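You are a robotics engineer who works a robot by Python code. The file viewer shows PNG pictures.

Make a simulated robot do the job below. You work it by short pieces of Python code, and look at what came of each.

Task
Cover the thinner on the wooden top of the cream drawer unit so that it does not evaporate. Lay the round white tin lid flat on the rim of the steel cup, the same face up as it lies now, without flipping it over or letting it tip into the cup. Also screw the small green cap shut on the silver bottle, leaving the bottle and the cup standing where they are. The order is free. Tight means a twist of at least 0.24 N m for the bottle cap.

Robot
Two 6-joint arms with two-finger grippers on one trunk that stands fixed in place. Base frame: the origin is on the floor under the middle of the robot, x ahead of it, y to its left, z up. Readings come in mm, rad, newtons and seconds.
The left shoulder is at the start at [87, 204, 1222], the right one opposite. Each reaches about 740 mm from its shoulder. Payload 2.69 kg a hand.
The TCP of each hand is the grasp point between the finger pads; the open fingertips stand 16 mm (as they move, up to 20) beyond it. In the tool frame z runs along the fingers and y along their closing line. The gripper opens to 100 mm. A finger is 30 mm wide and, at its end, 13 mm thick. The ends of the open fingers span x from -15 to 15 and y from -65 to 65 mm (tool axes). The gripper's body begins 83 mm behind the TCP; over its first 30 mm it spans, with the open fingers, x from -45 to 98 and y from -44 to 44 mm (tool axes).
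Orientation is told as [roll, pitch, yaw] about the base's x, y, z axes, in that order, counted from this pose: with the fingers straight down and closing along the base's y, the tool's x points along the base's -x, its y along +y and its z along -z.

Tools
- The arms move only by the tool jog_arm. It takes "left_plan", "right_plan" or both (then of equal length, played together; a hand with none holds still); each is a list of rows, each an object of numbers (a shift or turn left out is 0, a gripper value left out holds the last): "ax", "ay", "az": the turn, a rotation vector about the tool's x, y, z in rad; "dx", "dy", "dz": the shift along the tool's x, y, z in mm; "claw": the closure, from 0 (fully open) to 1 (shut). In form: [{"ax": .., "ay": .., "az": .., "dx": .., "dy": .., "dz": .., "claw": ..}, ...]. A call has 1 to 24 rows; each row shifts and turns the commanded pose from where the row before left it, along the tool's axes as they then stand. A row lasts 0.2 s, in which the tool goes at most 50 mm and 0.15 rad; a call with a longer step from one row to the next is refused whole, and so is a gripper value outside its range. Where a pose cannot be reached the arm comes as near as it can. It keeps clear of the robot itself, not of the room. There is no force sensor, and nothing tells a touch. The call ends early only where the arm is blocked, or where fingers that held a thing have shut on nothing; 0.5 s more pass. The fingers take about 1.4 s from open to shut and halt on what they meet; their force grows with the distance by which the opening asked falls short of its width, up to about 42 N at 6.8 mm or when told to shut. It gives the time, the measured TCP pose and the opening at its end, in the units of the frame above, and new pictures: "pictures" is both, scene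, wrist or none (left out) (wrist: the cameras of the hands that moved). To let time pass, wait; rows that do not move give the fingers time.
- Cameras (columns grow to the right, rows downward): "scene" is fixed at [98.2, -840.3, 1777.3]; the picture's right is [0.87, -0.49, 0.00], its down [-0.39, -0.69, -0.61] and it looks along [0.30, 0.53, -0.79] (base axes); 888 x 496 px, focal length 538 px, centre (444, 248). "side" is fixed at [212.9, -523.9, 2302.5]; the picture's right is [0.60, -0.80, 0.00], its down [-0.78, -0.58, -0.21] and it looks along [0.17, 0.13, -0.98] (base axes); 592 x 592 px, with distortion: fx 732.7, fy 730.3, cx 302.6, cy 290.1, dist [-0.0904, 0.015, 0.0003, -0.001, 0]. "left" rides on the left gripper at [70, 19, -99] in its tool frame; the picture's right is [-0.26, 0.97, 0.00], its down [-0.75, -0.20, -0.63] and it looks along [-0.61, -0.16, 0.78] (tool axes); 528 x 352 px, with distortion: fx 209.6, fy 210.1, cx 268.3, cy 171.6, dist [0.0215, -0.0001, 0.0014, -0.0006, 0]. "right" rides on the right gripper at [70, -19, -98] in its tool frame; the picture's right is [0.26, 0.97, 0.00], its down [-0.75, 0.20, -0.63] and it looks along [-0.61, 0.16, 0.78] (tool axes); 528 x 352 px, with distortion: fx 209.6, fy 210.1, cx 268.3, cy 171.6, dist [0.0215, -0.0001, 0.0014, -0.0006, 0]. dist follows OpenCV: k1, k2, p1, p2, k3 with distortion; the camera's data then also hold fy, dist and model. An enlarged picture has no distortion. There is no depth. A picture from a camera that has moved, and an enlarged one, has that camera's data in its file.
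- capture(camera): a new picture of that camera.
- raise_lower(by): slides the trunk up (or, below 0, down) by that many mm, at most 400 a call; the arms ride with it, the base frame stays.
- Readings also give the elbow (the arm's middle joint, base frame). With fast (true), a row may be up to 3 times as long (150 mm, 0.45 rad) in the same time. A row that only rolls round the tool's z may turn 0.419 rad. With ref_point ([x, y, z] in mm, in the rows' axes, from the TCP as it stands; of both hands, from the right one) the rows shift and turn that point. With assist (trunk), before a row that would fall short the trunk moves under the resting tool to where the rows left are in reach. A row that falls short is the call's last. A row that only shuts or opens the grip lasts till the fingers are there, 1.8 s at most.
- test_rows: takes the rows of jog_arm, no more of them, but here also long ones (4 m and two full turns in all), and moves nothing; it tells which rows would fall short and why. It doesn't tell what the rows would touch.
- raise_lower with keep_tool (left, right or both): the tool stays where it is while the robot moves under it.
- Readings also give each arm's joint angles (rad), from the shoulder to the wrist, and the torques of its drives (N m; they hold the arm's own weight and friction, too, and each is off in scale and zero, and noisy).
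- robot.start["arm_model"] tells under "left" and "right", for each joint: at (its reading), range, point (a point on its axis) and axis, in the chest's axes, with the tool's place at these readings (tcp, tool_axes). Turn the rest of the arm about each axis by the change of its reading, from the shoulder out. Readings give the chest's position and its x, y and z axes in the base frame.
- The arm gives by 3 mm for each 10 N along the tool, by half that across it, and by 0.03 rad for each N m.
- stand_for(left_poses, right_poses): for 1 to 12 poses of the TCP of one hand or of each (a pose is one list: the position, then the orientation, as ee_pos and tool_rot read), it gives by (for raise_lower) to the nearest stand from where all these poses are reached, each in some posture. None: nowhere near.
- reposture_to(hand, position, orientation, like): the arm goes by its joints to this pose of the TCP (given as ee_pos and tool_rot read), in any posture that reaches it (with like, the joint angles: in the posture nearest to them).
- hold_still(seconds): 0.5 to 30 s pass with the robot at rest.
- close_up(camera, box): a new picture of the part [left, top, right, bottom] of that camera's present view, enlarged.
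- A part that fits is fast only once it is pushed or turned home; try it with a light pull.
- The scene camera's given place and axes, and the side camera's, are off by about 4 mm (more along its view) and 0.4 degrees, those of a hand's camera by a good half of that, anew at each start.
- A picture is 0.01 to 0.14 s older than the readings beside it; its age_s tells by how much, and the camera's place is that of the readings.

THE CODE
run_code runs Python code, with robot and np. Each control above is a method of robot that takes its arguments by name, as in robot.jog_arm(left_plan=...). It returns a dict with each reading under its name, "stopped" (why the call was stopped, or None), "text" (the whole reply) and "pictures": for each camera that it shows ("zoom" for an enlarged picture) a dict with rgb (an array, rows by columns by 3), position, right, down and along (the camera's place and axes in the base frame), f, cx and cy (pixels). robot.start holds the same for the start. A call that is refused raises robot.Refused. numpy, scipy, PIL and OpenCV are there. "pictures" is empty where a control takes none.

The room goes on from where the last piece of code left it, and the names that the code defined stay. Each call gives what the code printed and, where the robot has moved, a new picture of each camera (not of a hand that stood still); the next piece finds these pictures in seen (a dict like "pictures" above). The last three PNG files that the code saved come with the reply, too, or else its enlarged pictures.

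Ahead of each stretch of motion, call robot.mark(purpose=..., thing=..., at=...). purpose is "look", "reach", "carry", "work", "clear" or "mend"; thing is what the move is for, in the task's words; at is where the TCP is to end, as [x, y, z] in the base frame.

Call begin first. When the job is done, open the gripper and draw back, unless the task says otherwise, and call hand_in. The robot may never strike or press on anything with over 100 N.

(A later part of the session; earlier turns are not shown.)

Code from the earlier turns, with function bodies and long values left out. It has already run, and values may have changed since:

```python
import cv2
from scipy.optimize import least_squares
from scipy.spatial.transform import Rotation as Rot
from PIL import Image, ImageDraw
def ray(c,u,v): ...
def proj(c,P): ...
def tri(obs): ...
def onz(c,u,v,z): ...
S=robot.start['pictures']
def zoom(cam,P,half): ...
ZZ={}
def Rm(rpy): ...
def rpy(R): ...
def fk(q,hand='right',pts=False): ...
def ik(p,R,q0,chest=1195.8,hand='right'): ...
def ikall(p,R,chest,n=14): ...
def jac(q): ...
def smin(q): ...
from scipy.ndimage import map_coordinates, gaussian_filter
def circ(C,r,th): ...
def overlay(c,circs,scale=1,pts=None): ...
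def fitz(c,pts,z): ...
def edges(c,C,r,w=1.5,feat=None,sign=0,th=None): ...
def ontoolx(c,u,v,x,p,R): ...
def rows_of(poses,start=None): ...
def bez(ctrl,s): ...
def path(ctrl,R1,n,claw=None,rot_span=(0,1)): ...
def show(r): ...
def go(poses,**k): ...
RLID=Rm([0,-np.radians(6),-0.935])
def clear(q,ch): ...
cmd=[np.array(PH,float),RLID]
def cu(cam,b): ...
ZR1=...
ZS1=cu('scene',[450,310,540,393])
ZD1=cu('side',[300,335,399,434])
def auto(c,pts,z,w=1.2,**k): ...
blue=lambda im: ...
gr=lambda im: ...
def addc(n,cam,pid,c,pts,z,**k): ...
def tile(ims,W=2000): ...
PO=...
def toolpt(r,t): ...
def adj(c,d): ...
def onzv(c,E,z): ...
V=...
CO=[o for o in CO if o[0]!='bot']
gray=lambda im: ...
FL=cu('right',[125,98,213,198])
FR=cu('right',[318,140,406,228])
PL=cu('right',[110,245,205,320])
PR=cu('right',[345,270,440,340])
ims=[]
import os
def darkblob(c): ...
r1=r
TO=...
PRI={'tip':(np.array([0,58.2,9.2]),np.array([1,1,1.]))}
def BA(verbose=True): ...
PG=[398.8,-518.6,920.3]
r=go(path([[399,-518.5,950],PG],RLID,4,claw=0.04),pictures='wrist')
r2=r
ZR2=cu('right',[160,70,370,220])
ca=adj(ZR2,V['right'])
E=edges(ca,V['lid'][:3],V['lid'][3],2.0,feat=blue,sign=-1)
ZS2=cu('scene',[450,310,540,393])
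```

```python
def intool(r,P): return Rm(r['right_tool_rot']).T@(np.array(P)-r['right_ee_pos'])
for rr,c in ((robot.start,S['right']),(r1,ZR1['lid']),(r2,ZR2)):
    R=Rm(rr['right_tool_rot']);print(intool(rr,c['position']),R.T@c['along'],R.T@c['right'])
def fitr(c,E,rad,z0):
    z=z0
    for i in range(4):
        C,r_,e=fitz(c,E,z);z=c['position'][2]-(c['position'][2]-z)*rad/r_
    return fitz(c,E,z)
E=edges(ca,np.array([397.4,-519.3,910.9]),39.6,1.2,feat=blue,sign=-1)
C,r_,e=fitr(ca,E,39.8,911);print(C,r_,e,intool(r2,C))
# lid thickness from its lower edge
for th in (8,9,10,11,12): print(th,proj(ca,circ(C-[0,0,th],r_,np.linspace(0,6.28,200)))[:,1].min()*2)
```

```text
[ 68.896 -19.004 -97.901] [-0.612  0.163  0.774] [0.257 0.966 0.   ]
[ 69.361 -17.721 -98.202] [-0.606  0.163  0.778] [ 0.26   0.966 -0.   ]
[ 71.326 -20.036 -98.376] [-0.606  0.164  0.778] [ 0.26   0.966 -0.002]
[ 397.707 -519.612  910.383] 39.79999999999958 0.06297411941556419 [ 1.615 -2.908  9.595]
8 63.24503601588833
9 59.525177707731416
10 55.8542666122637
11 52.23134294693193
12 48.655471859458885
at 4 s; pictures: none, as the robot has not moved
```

```python
al=np.array([-0.608,0.163,0.777]);al/=np.linalg.norm(al);ri=np.array([.259,.966,0]);ri-=al*(ri@al);ri/=np.linalg.norm(ri)
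MB=np.array([ri,np.cross(al,ri),al]).T;MP=np.array([69.9,-18.9,-98.2])
POS={}
def addpose(pid,r,c):
    B=np.array([c['right'],c['down'],c['along']]).T;R2=Rot.from_matrix(B@MB.T)
    R=Rot.concatenate([R2,Rot.from_matrix(Rm(r['right_tool_rot']))]).mean().as_matrix()
    p2=c['position']-R2.as_matrix()@MP
    POS[pid]=((p2+r['right_ee_pos'])/2,R);V['p',pid]=np.zeros(6);print(pid,'read',r['right_ee_pos'],r['right_tool_rot'],'cam',p2.round(1),rpy(R2.as_matrix()))
addpose(0,robot.start,S['right']);addpose(1,r1,ZR1['lid']);addpose(2,r2,ZR2)
def pose(pid,v=None):
    d=(v or V)['p',pid];p,R=POS[pid];return p+d[:3],R@Rot.from_rotvec(d[3:]/1000).as_matrix()
def hcam(c,p,R,v=None):
    B=R@MB;o=dict(c);o.update(position=p+R@MP,right=B[:,0],down=B[:,1],along=B[:,2]);return adj(o,(v or V)['right'])
def getcam(cam,pid,c,v=None):
    return hcam(c,*pose(pid,v),v) if cam=='right' else adj(c,(v or V)[cam])
TO=[(n,sg,cam,1,c,uv,s) for n,sg,cam,rr,c,uv,s in TO]
V['tip2']=np.array([0,56.3,9.9]);
TO.append(('tip2',(0,-1,1),'scene',2,ZS2,(429.5,447),.7));PRI['tip2']=(np.array([0,56.1,9.9]),np.ones(3))
CO.append(('lid','right',2,ZR2,E))
ZR2s=cu('right',[90,10,240,110])
def spot(c,uv,w=14):
    im=c['rgb'].astype(float);s=gaussian_filter((im[...,0]-im[...,2])/(im[...,0]+1),1.2)
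    u,v=int(uv[0]),int(uv[1]);W=3*w;y0,x0=max(v-W,0),max(u-W,0);sub=s[y0:v+W,x0:u+W]
    loc=s[max(v-6,0):v+7,max(u-6,0):u+7];j=np.unravel_index(loc.argmax(),loc.shape);pk=(max(v-6,0)+j[0]-y0,max(u-6,0)+j[1]-x0)
    m=(sub>(loc.max()+np.percentile(sub,35))/2).astype(np.uint8);n,l,st,ce=cv2.connectedComponentsWithStats(m)
    return ce[l[pk]]+[x0,y0]
ca=getcam('right',2,ZR2s);pp=[]
for n in ('s2','s3','s4','s5'):
    uv=proj(ca,np.r_[V[n],V['table']])[0]
    if n=='s2': continue
    s=spot(ZR2s,uv,20);pp.append(s);PO.append((n,'right',2,ZR2s,s));print(n,uv,s)
def BA(quiet=False):
    keys=list(V);sz=np.cumsum([0]+[len(V[k]) for k in keys])
    def un(x): return {k:x[sz[i]:sz[i+1]] for i,k in enumerate(keys)}
    def f(x):
        v=un(x);res=[v['scene']/[3,3,5,5,5,5],v['side']/[3,3,5,5,5,5],v['right']/[1.7,1.7,2.5,3,3,3]]
        res+=[v[k]/[.5,.5,.5,1.5,1.5,1.5] for k in keys if isinstance(k,tuple)]
        res+=[(v[k]-a)/b for k,(a,b) in PRI.items()]
        for n,cam,pid,c,E in CO:
            P=onzv(getcam(cam,pid,c,v),E,v[n][2]);res.append((np.linalg.norm(P[:,:2]-v[n][:2],axis=1)-v[n][3])/(0.1*np.sqrt(len(E))))
        for n,cam,pid,c,uv in PO:
            res.append((onzv(getcam(cam,pid,c,v),np.array([uv],float),v['table'][0])[0,:2]-v[n])/.35)
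        for n,sg,cam,pid,c,uv,s in TO:
            p,R=pose(pid,v);P=p+R@(v[n]*sg);ca=getcam(cam,pid,c,v)
            res.append((proj(ca,P)[0]-uv)*((P-ca['position'])@ca['along'])/ca['f']/s)
        return np.concatenate(res)
    s=least_squares(f,np.concatenate([V[k] for k in keys]));V.update(un(s.x));sd=un(np.sqrt(np.diag(np.linalg.pinv(s.jac.T@s.jac))))
    print('cost',s.cost)
    for k in keys:
        if not(isinstance(k,str) and k[0]=='s' and len(k)==2): print(k,V[k].round(2),'+-',sd[k].round(1))
BA()
p,R=pose(2);print('TCP',p,'lid in tool',R.T@(V['lid'][:3]-p),'TCP over table',p[2]-V['table'])
```

```text
0 read [289.1, -422.3, 1251.8] [0.002, 0.002, 0.0] cam [ 290.6 -422.4 1251.9] [ 0.003 -0.003 -0.002]
1 read [401.5, -514.5, 969.3] [0.004, -0.104, -0.931] cam [ 402.7 -514.1  969.2] [ 0.003 -0.102 -0.93 ]
2 read [400.4, -518.4, 920.1] [0.002, -0.104, -0.94] cam [ 398.6 -517.6  919.9] [ 0.003 -0.101 -0.939]
s3 [174.112 239.969] [164.291 236.125]
s4 [ 97.581 146.111] [ 87.345 144.054]
s5 [463.839 194.878] [455.465 193.134]
cost 27.309390811561318
scene [ 2.33 -1.64  2.47 -0.22 -1.18  2.9 ] +- [1.5 1.9 2.1 2.  1.8 2.5]
side [ 2.31  2.88  0.52 -2.6  -2.47  1.62] +- [2.1 2.  2.7 1.5 1.6 2.2]
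right [-1.44 -0.52 -0.45 -0.23 -2.03  4.84] +- [0.3 0.9 1.  1.6 1.9 1.5]
table [900.61] +- [1.4]
lid [ 399.5  -519.33  911.46   39.83] +- [0.5 0.4 1.4 0.1]
cap [ 299.74 -489.47  914.88   17.92] +- [0.5 0.4 1.4 0.1]
bot [ 269.74 -590.36 1077.15   14.78] +- [0.5 0.5 1.3 0.1]
cup [ 409.09 -646.02  988.82   41.07] +- [0.5 0.5 1.4 0.1]
('p', 0) [-0.38  0.32 -0.17  1.15  0.32 -0.05] +- [0.4 0.4 0.5 1.3 1.3 1.3]
('p', 1) [ 0.08 -0.24  0.13 -0.15 -0.11 -0.04] +- [0.3 0.3 0.4 1.4 1.5 1.4]
pad [ 10.51  43.09 -21.45] +- [0.2 0.3 1.4]
pado [ 10.76  48.1  -22.78] +- [0.8 0.7 1.7]
piv [ 12.28  32.03 -75.6 ] +- [0.6 0.4 1.3]
tip [-0.   58.8   9.09] +- [1.  0.6 0.9]
('p', 2) [ 0.25  0.    0.06 -0.44 -0.26  0.28] +- [0.4 0.4 0.4 1.4 1.5 1.4]
tip2 [-0.   56.29 10.06] +- [1.  0.7 0.9]
TCP [ 399.747 -518.011  920.079] lid in tool [-0.029 -1.     8.661] TCP over table [19.468]
at 4 s; pictures: 071_zoom.png
```

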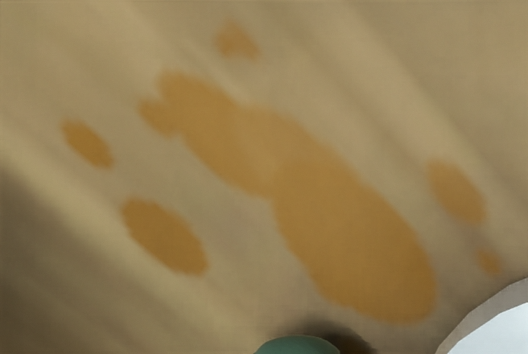

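```python
r=go([(cmd[0],cmd[1],0.28)],pictures='wrist');r3=r
ZR3=cu('right',[160,70,370,220])
def held(c,r,n,guess,R=None,w=2.5,**k):
    p=np.array(r['right_ee_pos']);R=Rm(r['right_tool_rot']) if R is None else R
    ca=hcam(c,p,R);C=p+R@np.array(guess);rad=V[n][3]
    for ww in (w,1.0):
        E=edges(ca,C,rad,ww,**k);C,r_,e=fitr(ca,E,rad,C[2])
    print(n,'in tool',R.T@(C-p),'err',round(e,3),len(E))
    return R.T@(C-p),overlay(ca,[(C,rad)],2,E)
lt,im=held(ZR3,r,'lid',[0,0,8.7],feat=blue,sign=-1);Image.fromarray(im).save('a.png')
Image.fromarray(cu('scene',[450,320,540,403])['rgb']).save('b.png')
```

```text
stopped None t 5.2 pos [399.2, -518.0, 921.6] rot [-0.002, -0.105, -0.936] gap 80.0
  cmd [ 398.8 -518.6  920.3] [ 0.    -0.105 -0.935] chest [-0.9, -0.1, 1196.3]
  q [0.227, 1.061, 0.0, 1.686, 0.995, -1.796, 1.086] tau [8.02, 8.14, 0.16, 1.9, -1.15, 0.21, -0.02]
lid in tool [-0.151 -0.442  8.826] err 0.123 71
at 5 s; pictures: scene, right, side, a.png, b.png
```

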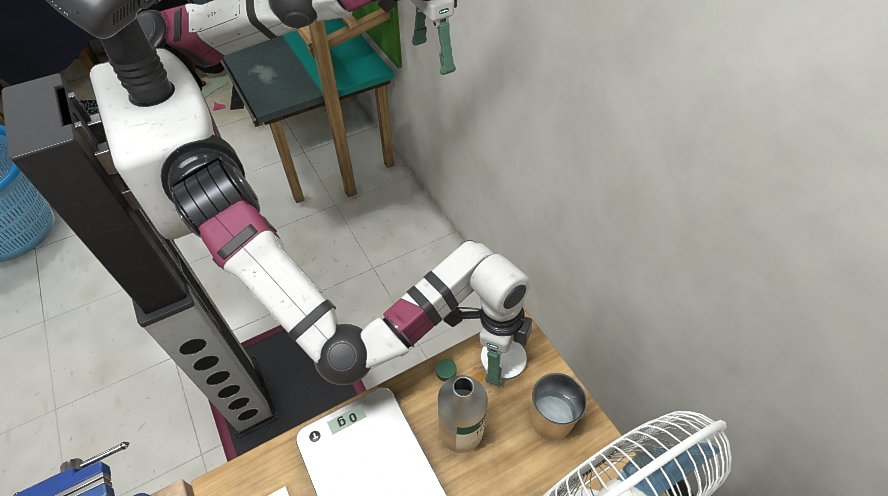

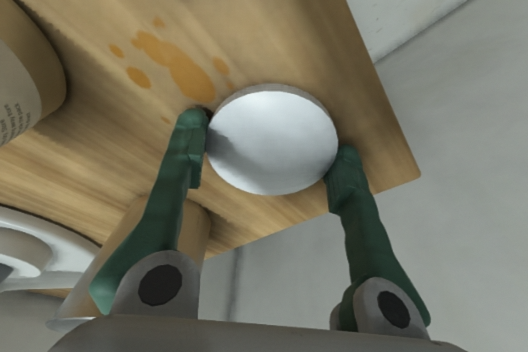

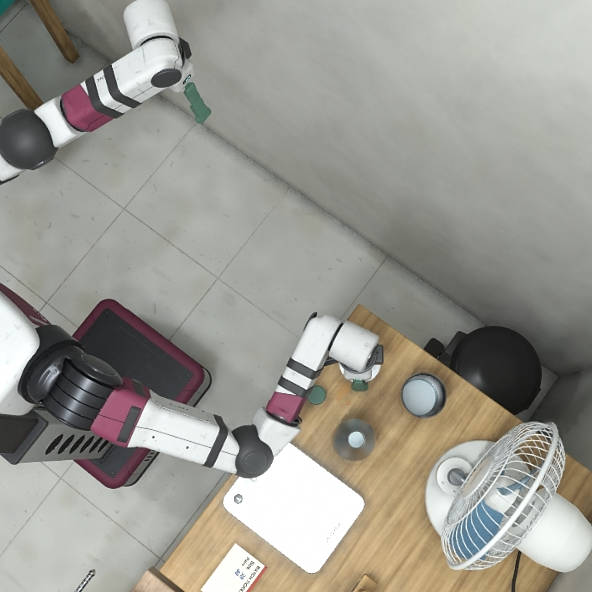

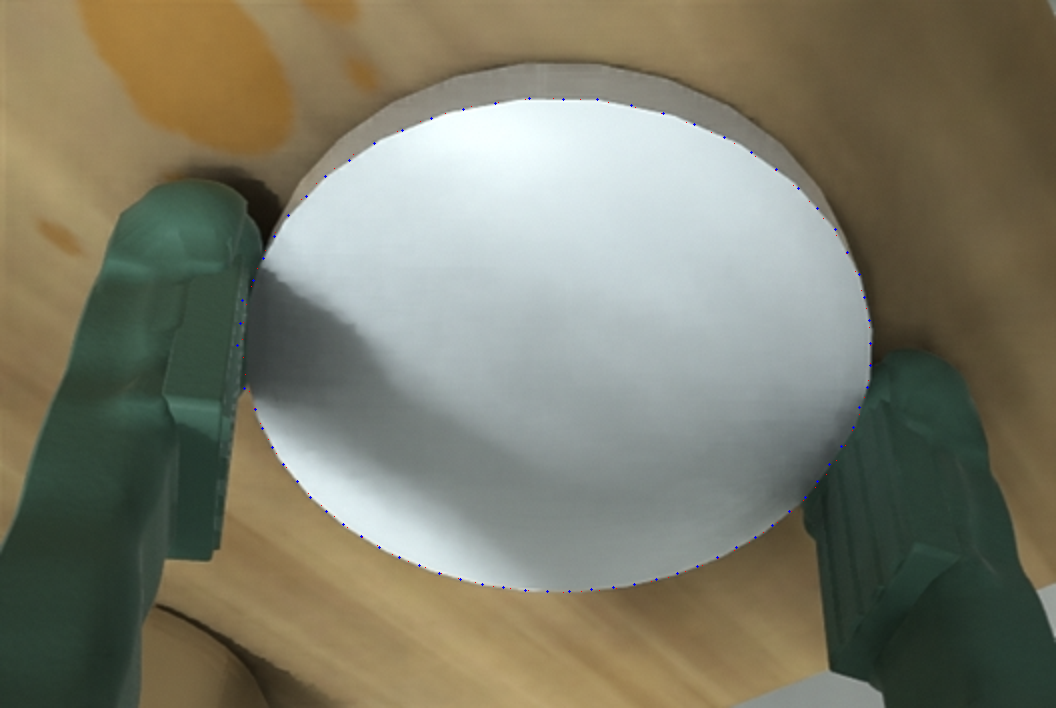

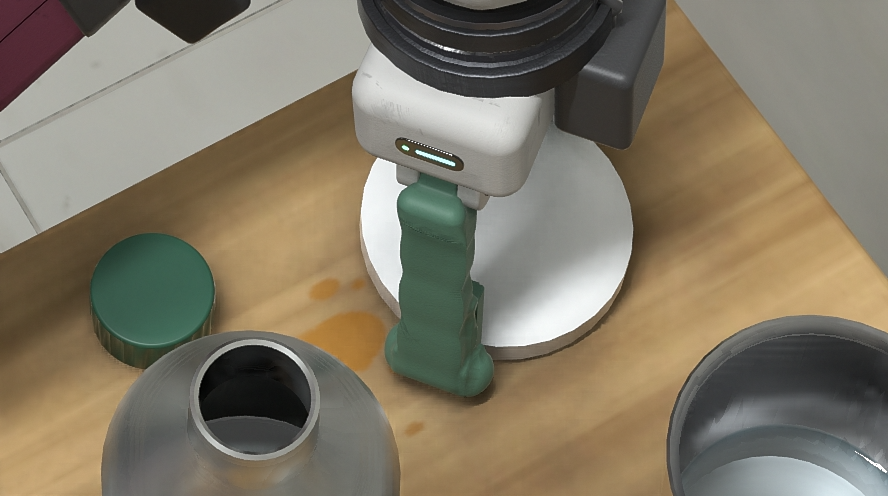

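```python
off=RLID@lt;PC=np.r_[V['cup'][:2]-off[:2],1008.5];print(PC)
pp=path([[398.8,-514,1035],[401,-545,1065],[PC[0],PC[1],1055],[PC[0],PC[1],1024]],RLID,12)
for P,_,_ in pp: print(P.round(),round(np.linalg.norm(P[:2]-V['cup'][:2])-81),round(P[2]-20-989))
t=robot.test_rows(right_plan=rows_of(pp+[(PC,RLID)]))['text'];print(t)
if 'short' not in t:
    robot.mark(purpose='carry',thing='round white tin lid',at=[float(x) for x in PC])
    r=go(pp,pictures='wrist');r4=r
    ZR4=cu('right',[160,60,370,210]);ZS4=cu('scene',[515,355,605,440]);ZD4=cu('side',[375,345,474,444])
    Image.fromarray(overlay(ZR4,[],2)).save('a.png');Image.fromarray(tile([ZS4['rgb'],ZD4['rgb']])).save('b.png')
```

```text
[ 408.812 -644.89  1008.5  ]
[ 399. -518.  930.] 47 -79
[ 399. -518.  945.] 47 -64
[ 399. -519.  964.] 46 -45
[ 399. -522.  986.] 43 -23
[ 400. -530. 1009.] 35 0
[ 401. -545. 1030.] 21 21
[ 403. -566. 1043.] 0 34
[ 404. -589. 1048.] -24 39
[ 406. -611. 1047.] -46 38
[ 408. -630. 1042.] -65 33
[ 409. -642. 1033.] -76 24
[ 409. -645. 1024.] -80 15
every row is in reach
stopped None t 8.0 pos [410.0, -643.6, 1024.1] rot [0.002, -0.107, -0.938] gap 80.0
  cmd [ 408.8 -644.9 1024. ] [ 0.    -0.105 -0.935] chest [-0.5, -0.6, 1196.3]
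  q [0.756, 1.178, 0.0, 0.857, 0.838, -1.838, 0.459] tau [9.99, 8.32, 0.09, 2.73, -1.03, 0.18, -0.01]
at 8 s; pictures: scene, right, side, a.png, b.png
```

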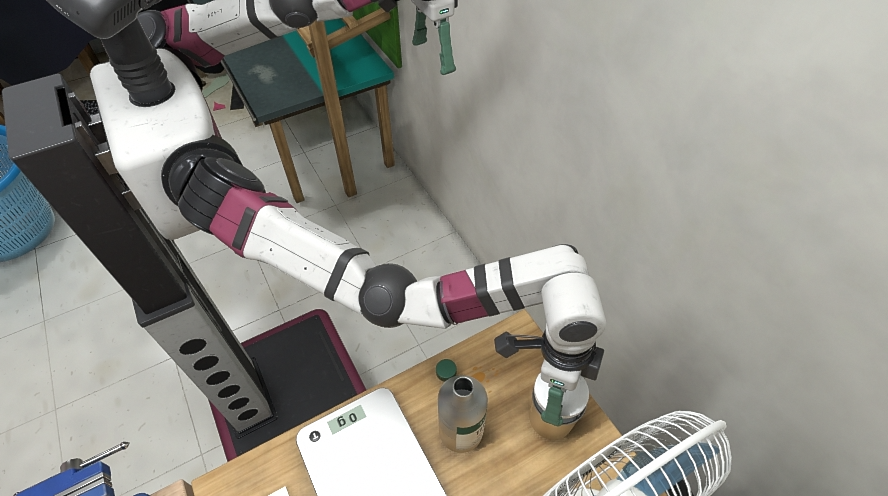

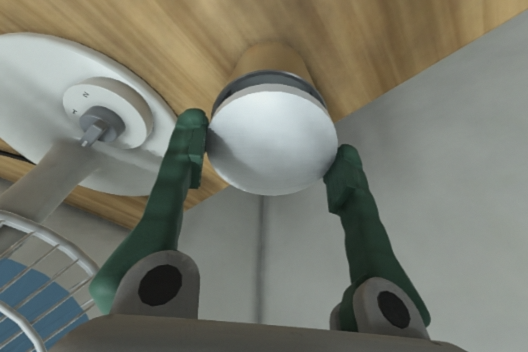

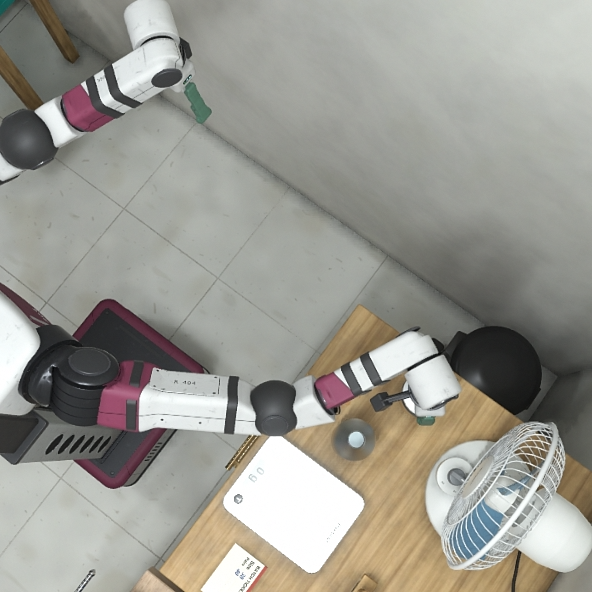

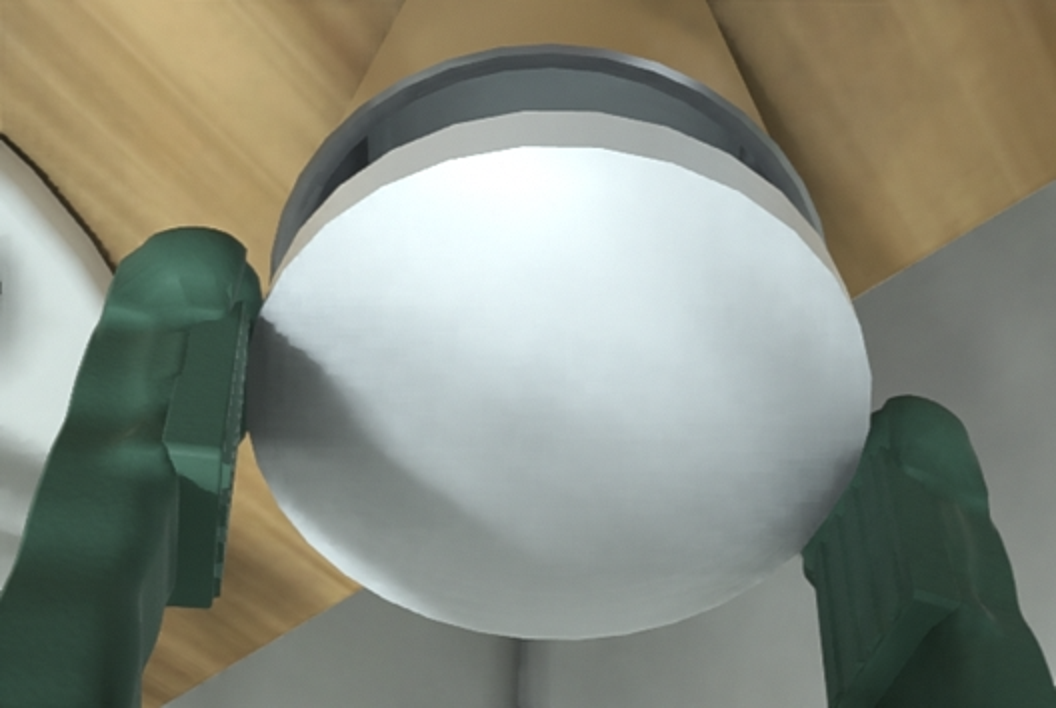

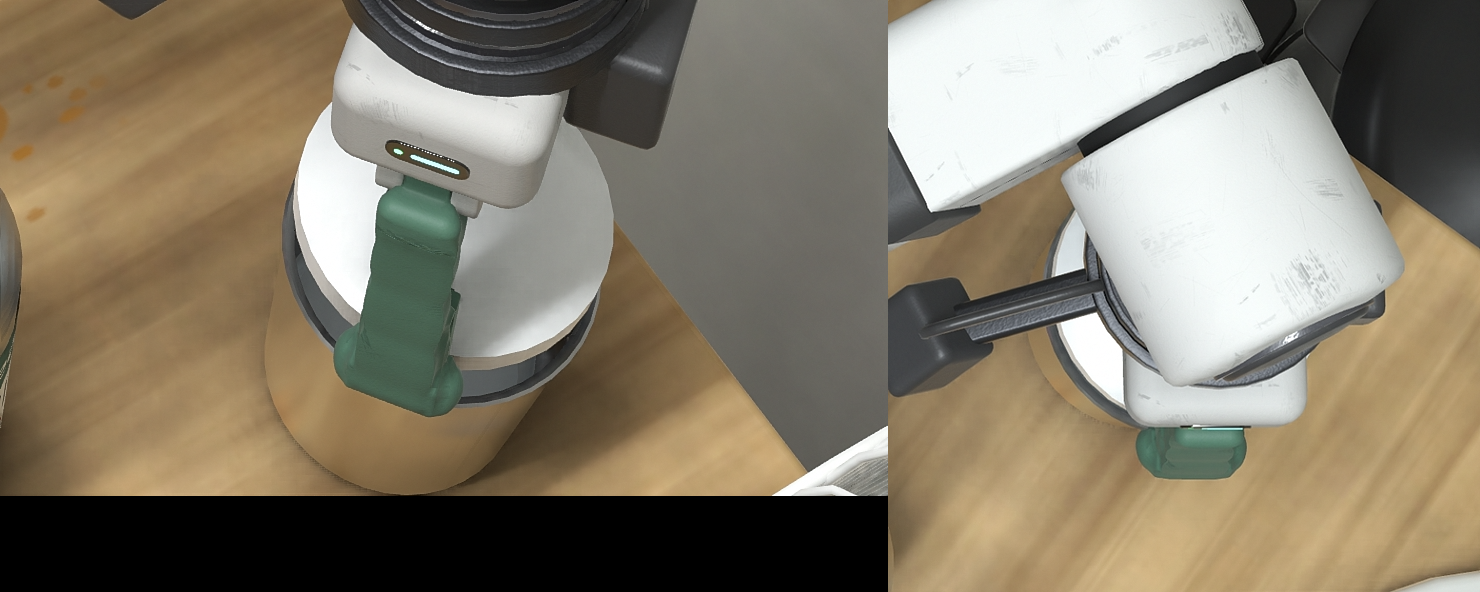

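```python
addpose(4,r4,ZR4)
ov=[]
def addc2(n,cam,pid,c,C,rad,w=1.5,th=None,**k):
    ca=getcam(cam,pid,c);z=C[2]
    for ww in (w,.7):
        E=edges(ca,C,rad,ww,th=th,**k);C,rad,e=fitz(ca,E,z)
    d=np.linalg.norm(onzv(ca,E,z)[:,:2]-C[:2],axis=1)-rad;E=E[np.abs(d)<max(3*e,.15)]
    print(n,cam,C,round(rad,2),round(e,3),len(E));CO.append((n,cam,pid,c,E));ov.append(overlay(ca,[(C,rad)],1,E))
def arc(ca,C,uvs,n=30):
    out=[]
    for a,m,b in uvs:
        t=np.unwrap([np.arctan2(*(onz(ca,*uv,C[2])-C)[[1,0]]) for uv in (a,m,b)]);out.append(np.linspace(t[0],t[2],n))
    return np.concatenate(out)
p,R=pose(4);C=p+R@lt;V['lid2']=np.r_[C,39.83];PRI['lid2']=(V['lid2'].copy(),np.array([50,50,50,.05]))
addc2('lid2','right',4,ZR4,C,39.83,feat=blue,sign=-1)
ca=getcam('scene',None,ZS4)
addc2('lid2','scene',None,ZS4,C,39.83,w=2.0,th=arc(ca,C,[((322,115),(296,190),(350,308)),((465,355),(600,280),(580,140))]),feat=blue,sign=-1)
ca=getcam('right',4,ZR4);C,rad,_=fitz(ca,[(137,128),(180,53),(275,22),(370,52),(410,110)],V['cup'][2])
addc2('cup','right',4,ZR4,C,rad,w=1,th=arc(ca,C,[((138,120),(275,22),(408,105))],50),feat=lambda im:im[...,0]-im[...,2],sign=1)
Image.fromarray(tile(ov)).save('a.png');BA()
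ca=getcam('scene',None,ZZ['cup','scene']);C=V['cup'][:3]
print([np.linalg.norm(onz(ca,u,v,C[2])-C).round(1) for u,v in [(475,361),(475,356),(475,348),(440,66),(440,70),(440,84)]])
print('offset',V['cup'][:3]-V['lid2'][:3])
```

```text
4 read [410.0, -643.6, 1024.1] [0.002, -0.107, -0.938] cam [ 409.1 -644.6 1023.9] [ 0.002 -0.105 -0.938]
lid2 right [ 410.003 -645.268 1015.245] 39.87 0.082 58
lid2 scene [ 409.391 -644.242 1015.245] 39.79 0.051 55
cup right [ 409.528 -646.428  988.821] 41.02 0.027 50
cost 29.018813159953385
scene [ 2.84 -1.39  0.87  0.25 -1.74  3.02] +- [1.4 1.8 1.6 1.8 1.7 2.3]
side [ 2.56  2.6  -1.28 -2.69 -2.73  1.22] +- [2.  2.  2.2 1.5 1.5 2. ]
right [-1.49 -0.67 -0.64 -0.5  -1.67  4.66] +- [0.3 0.9 1.  1.6 1.8 1.4]
table [900.37] +- [1.3]
lid [ 399.6  -519.39  911.24   39.89] +- [0.5 0.4 1.3 0.1]
cap [ 299.68 -489.53  914.73   17.94] +- [0.5 0.4 1.4 0.1]
bot [ 269.73 -590.61 1076.94   14.8 ] +- [0.4 0.4 1.3 0.1]
cup [ 409.32 -646.29  988.46   41.14] +- [0.4 0.4 1.3 0.1]
('p', 0) [-0.39  0.33 -0.08  1.32  0.35 -0.13] +- [0.4 0.4 0.4 1.3 1.3 1.3]
('p', 1) [ 0.21 -0.33  0.1  -0.19 -0.18 -0.08] +- [0.3 0.3 0.4 1.4 1.5 1.4]
pad [ 10.54  43.21 -21.31] +- [0.2 0.3 1.4]
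pado [ 10.8   48.24 -22.65] +- [0.8 0.7 1.7]
piv [ 12.3   32.14 -75.6 ] +- [0.6 0.4 1.3]
tip [ 0.   58.89  9.14] +- [1.  0.6 0.9]
('p', 2) [ 0.38 -0.09 -0.04 -0.45 -0.23  0.25] +- [0.3 0.3 0.4 1.4 1.5 1.4]
tip2 [ 0.   56.39 10.1 ] +- [1.  0.7 0.9]
('p', 4) [-0.27  0.19  0.01 -0.16 -0.06  0.01] +- [0.3 0.3 0.4 1.5 1.5 1.5]
lid2 [ 409.43 -644.75 1015.54   39.82] +- [0.5 0.4 1.3 0. ]
[np.float64(41.8), np.float64(40.4), np.float64(38.3), np.float64(41.0), np.float64(39.8), np.float64(35.7)]
offset [ -0.11   -1.543 -27.075]
at 8 s; pictures: a.png
```

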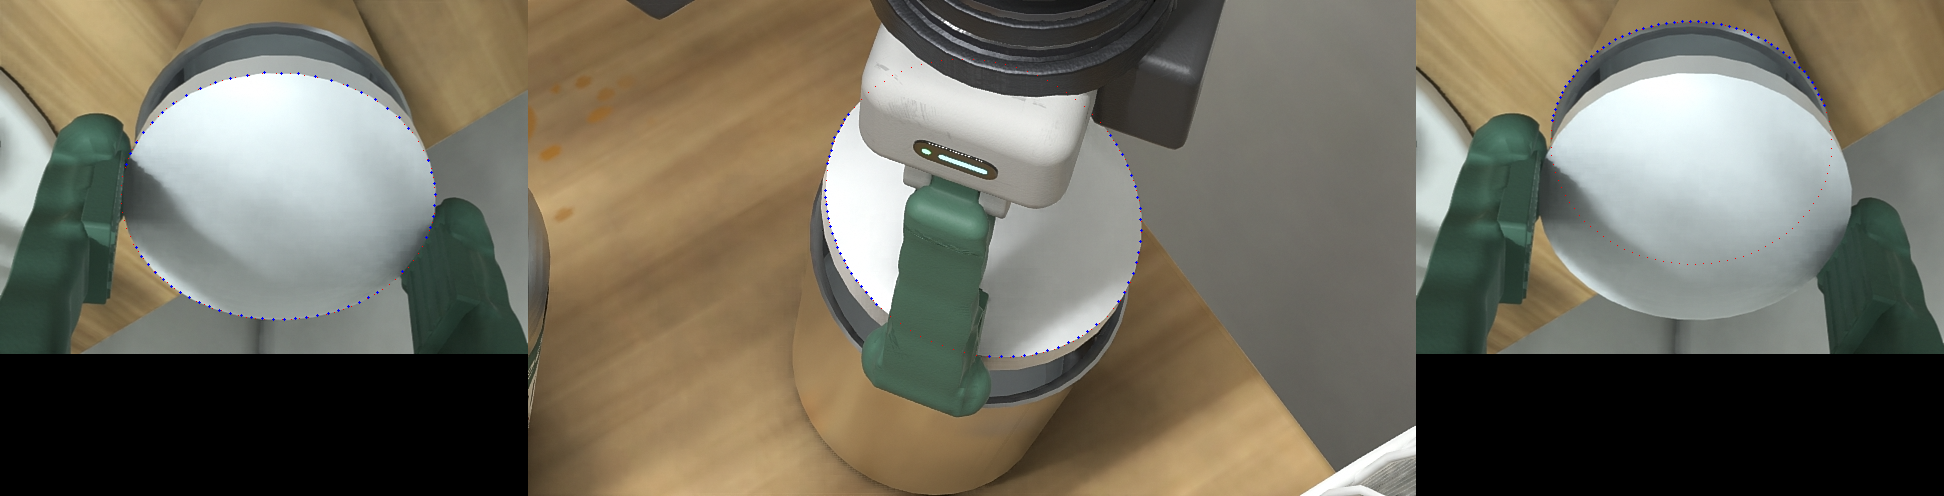

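```python
PC=cmd[0]+[-0.1,-1.5,-17.0]
robot.mark(purpose='carry',thing='round white tin lid',at=[float(x) for x in PC])
r=go(path([PC+[0,0,8],PC],RLID,3),pictures='wrist');r5=r
ZR5=cu('right',[160,60,370,210]);ZS5=cu('scene',[515,355,605,440]);ZD5=cu('side',[375,345,474,444])
ov=[];addpose(5,r5,ZR5);n0=len(CO)
p,R=pose(5);C=p+R@lt
addc2('lid3','right',5,ZR5,C,39.83,feat=blue,sign=-1)
ca=getcam('scene',None,ZS5)
addc2('lid3','scene',None,ZS5,C,39.83,w=2.0,th=arc(ca,C,[((310,145),(290,220),(335,325)),((465,380),(590,300),(580,170))]),feat=blue,sign=-1)
del CO[n0:]
Image.fromarray(overlay(ZR5,[],2)).save('a.png');Image.fromarray(tile([ZS5['rgb'],ZD5['rgb']])).save('b.png')
```

```text
stopped None t 9.2 pos [409.6, -646.8, 1007.4] rot [0.001, -0.107, -0.938] gap 80.0
  cmd [ 408.7 -646.4 1007. ] [ 0.    -0.105 -0.935] chest [-1.4, 0.4, 1198.5]
  q [0.747, 1.157, 0.0, 0.815, 0.82, -1.791, 0.438] tau [10.61, 8.2, 0.03, 2.43, -0.82, 0.19, -0.03]
5 read [409.6, -646.8, 1007.4] [0.001, -0.107, -0.938] cam [ 408.3 -646.6 1007.6] [ 0.002 -0.106 -0.941]
lid3 right [ 409.248 -647.797  998.719] 39.88 0.082 58
lid3 scene [ 409.762 -646.894  998.719] 39.87 0.049 55
at 9 s; pictures: scene, right, side, a.png, b.png
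```

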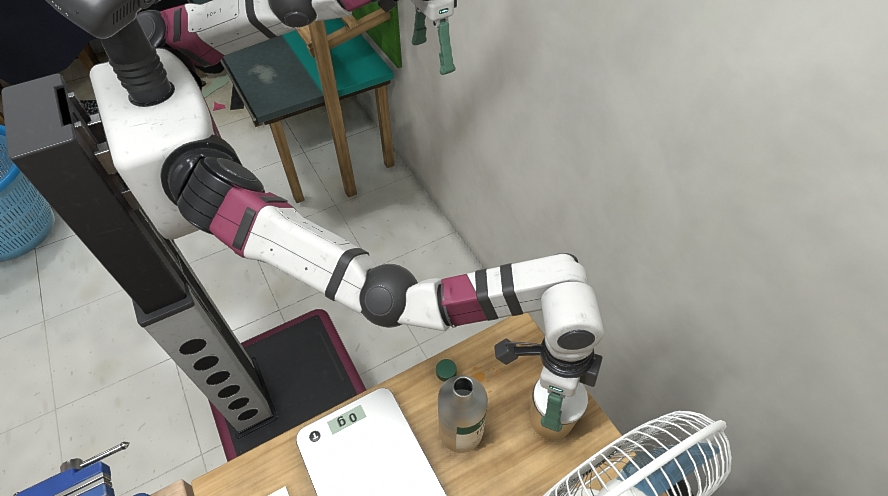

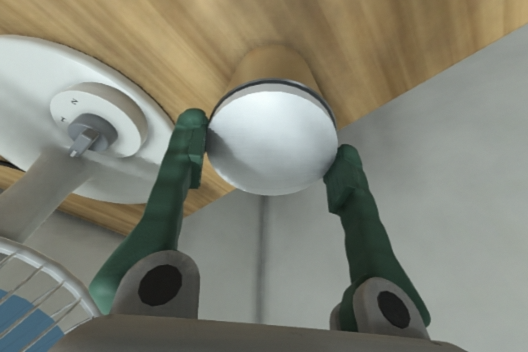

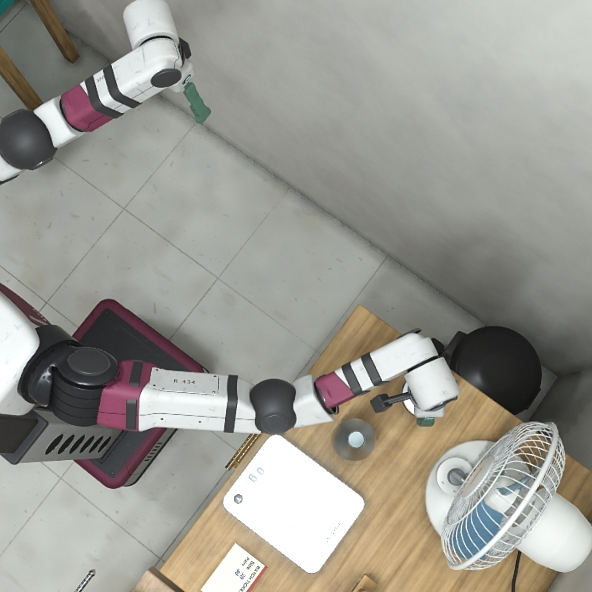

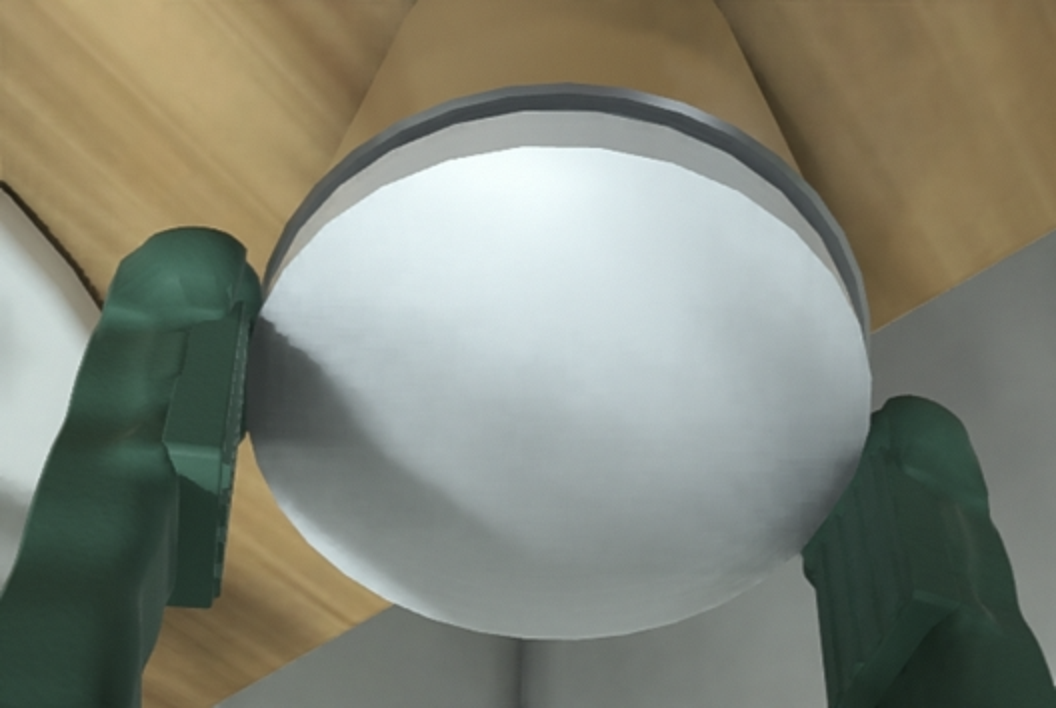

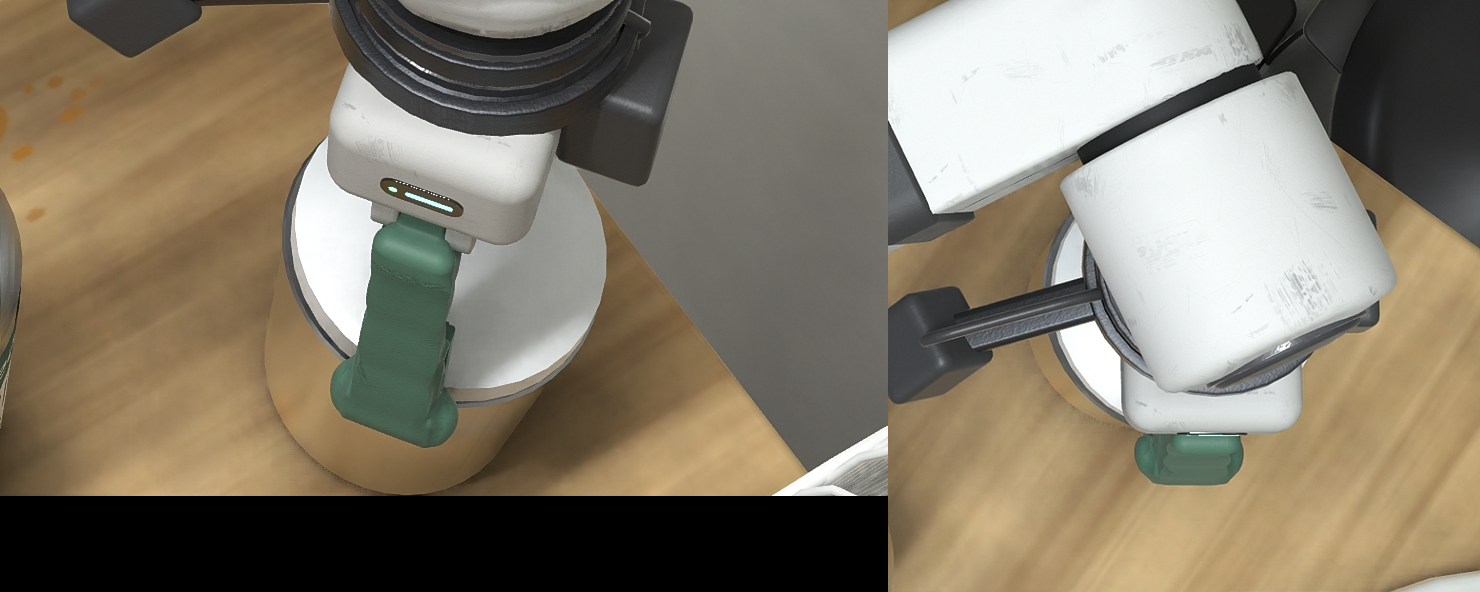

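```python
ov=[];p,R=pose(5);C=p+R@lt;V['lid3']=np.r_[C,39.83];PRI['lid3']=(V['lid3'].copy(),np.array([50,50,50,.05]))
addc2('lid3','right',5,ZR5,C,39.83,feat=blue,sign=-1)
ca=getcam('scene',None,ZS5)
addc2('lid3','scene',None,ZS5,C,39.83,w=2.0,th=arc(ca,C,[((310,160),(297,220),(335,315)),((465,385),(590,310),(585,180))]),feat=blue,sign=-1)
ca=getcam('right',5,ZR5);C,rad,_=fitz(ca,[(134,135),(170,81),(283,41),(400,87),(433,150)],V['cup'][2])
addc2('cup','right',5,ZR5,C,rad,w=1,th=arc(ca,C,[((135,130),(283,41),(432,145))],50),feat=lambda im:im[...,0]-im[...,2],sign=1)
import io,contextlib
with contextlib.redirect_stdout(io.StringIO()): BA()
print(V['cup'],V['lid3'],'offset',V['cup'][:3]-V['lid3'][:3])
ca=getcam('right',5,ZR5);cs=getcam('scene',None,ZS5)
for th in (7,8,9,10,11):
    z=V['lid3'][2]-th
    print(th,fitz(ca,[(282,55),(200,77),(151,115),(366,79),(413,123)],z),np.linalg.norm(onz(cs,490,398,z)[:2]-V['lid3'][:2]))
```

```text
lid3 right [ 409.248 -647.797  998.719] 39.88 0.082 58
lid3 scene [ 409.766 -646.885  998.719] 39.88 0.058 55
cup right [ 408.64  -646.399  988.464] 40.96 0.029 50
[ 409.221 -646.416  988.259   41.171] [ 409.341 -647.317  999.299   39.82 ] offset [ -0.12    0.901 -11.04 ]
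7 (array([ 408.64 , -646.273,  992.299]), np.float64(39.069411574090815), np.float64(0.08325302992612649)) 40.21640969541946
8 (array([ 409.243, -646.77 ,  991.299]), np.float64(39.43927813923094), np.float64(0.08335586843504217)) 39.899240998591054
9 (array([ 409.845, -647.268,  990.299]), np.float64(39.80915380378696), np.float64(0.08345448807925493)) 39.58406166617044
10 (array([ 410.447, -647.765,  989.299]), np.float64(40.179038688061326), np.float64(0.0835490327544619)) 39.27091959672485
11 (array([ 411.049, -648.262,  988.299]), np.float64(40.54893278691711), np.float64(0.0836396747202599)) 38.9598639141282
at 9 s; pictures: none, as the robot has not moved
```

```python
PC=cmd[0]+[-0.1,0.8,-1.8]
robot.mark(purpose='carry',thing='round white tin lid',at=[float(x) for x in PC])
r=go([(PC,RLID)])
Image.fromarray(tile([overlay(cu('right',[160,60,370,210]),[],2),cu('scene',[515,355,605,440])['rgb']])).save('a.png')
robot.mark(purpose='clear',thing='round white tin lid',at=[float(x) for x in PC])
r=go([(PC,RLID,0.03)],pictures='wrist')
ZS6=cu('scene',[515,355,605,440])
Image.fromarray(tile([overlay(cu('right',[160,60,370,210]),[],2),ZS6['rgb']])).save('b.png')
```

```text
stopped None t 9.5 pos [409.5, -646.6, 1007.4] rot [0.0, -0.109, -0.939] gap 80.0
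  cmd [ 408.6 -645.6 1005.2] [ 0.    -0.105 -0.935] chest [-1.6, 0.8, 1198.5]
  q [0.74, 1.157, 0.0, 0.826, 0.824, -1.791, 0.443] tau [8.48, 5.91, 0.13, 2.07, -0.12, -0.23, 0.01]
stopped None t 10.8 pos [409.5, -645.3, 1003.7] rot [-0.002, -0.103, -0.941] gap 96.6
  cmd [ 408.6 -645.6 1005.2] [ 0.    -0.105 -0.935] chest [-0.5, -0.5, 1198.2]
  q [0.749, 1.15, 0.0, 0.81, 0.812, -1.791, 0.436] tau [10.29, 8.47, 0.3, 3.04, -1.02, 0.07, -0.03]
at 11 s; pictures: scene, right, side, a.png, b.png
```

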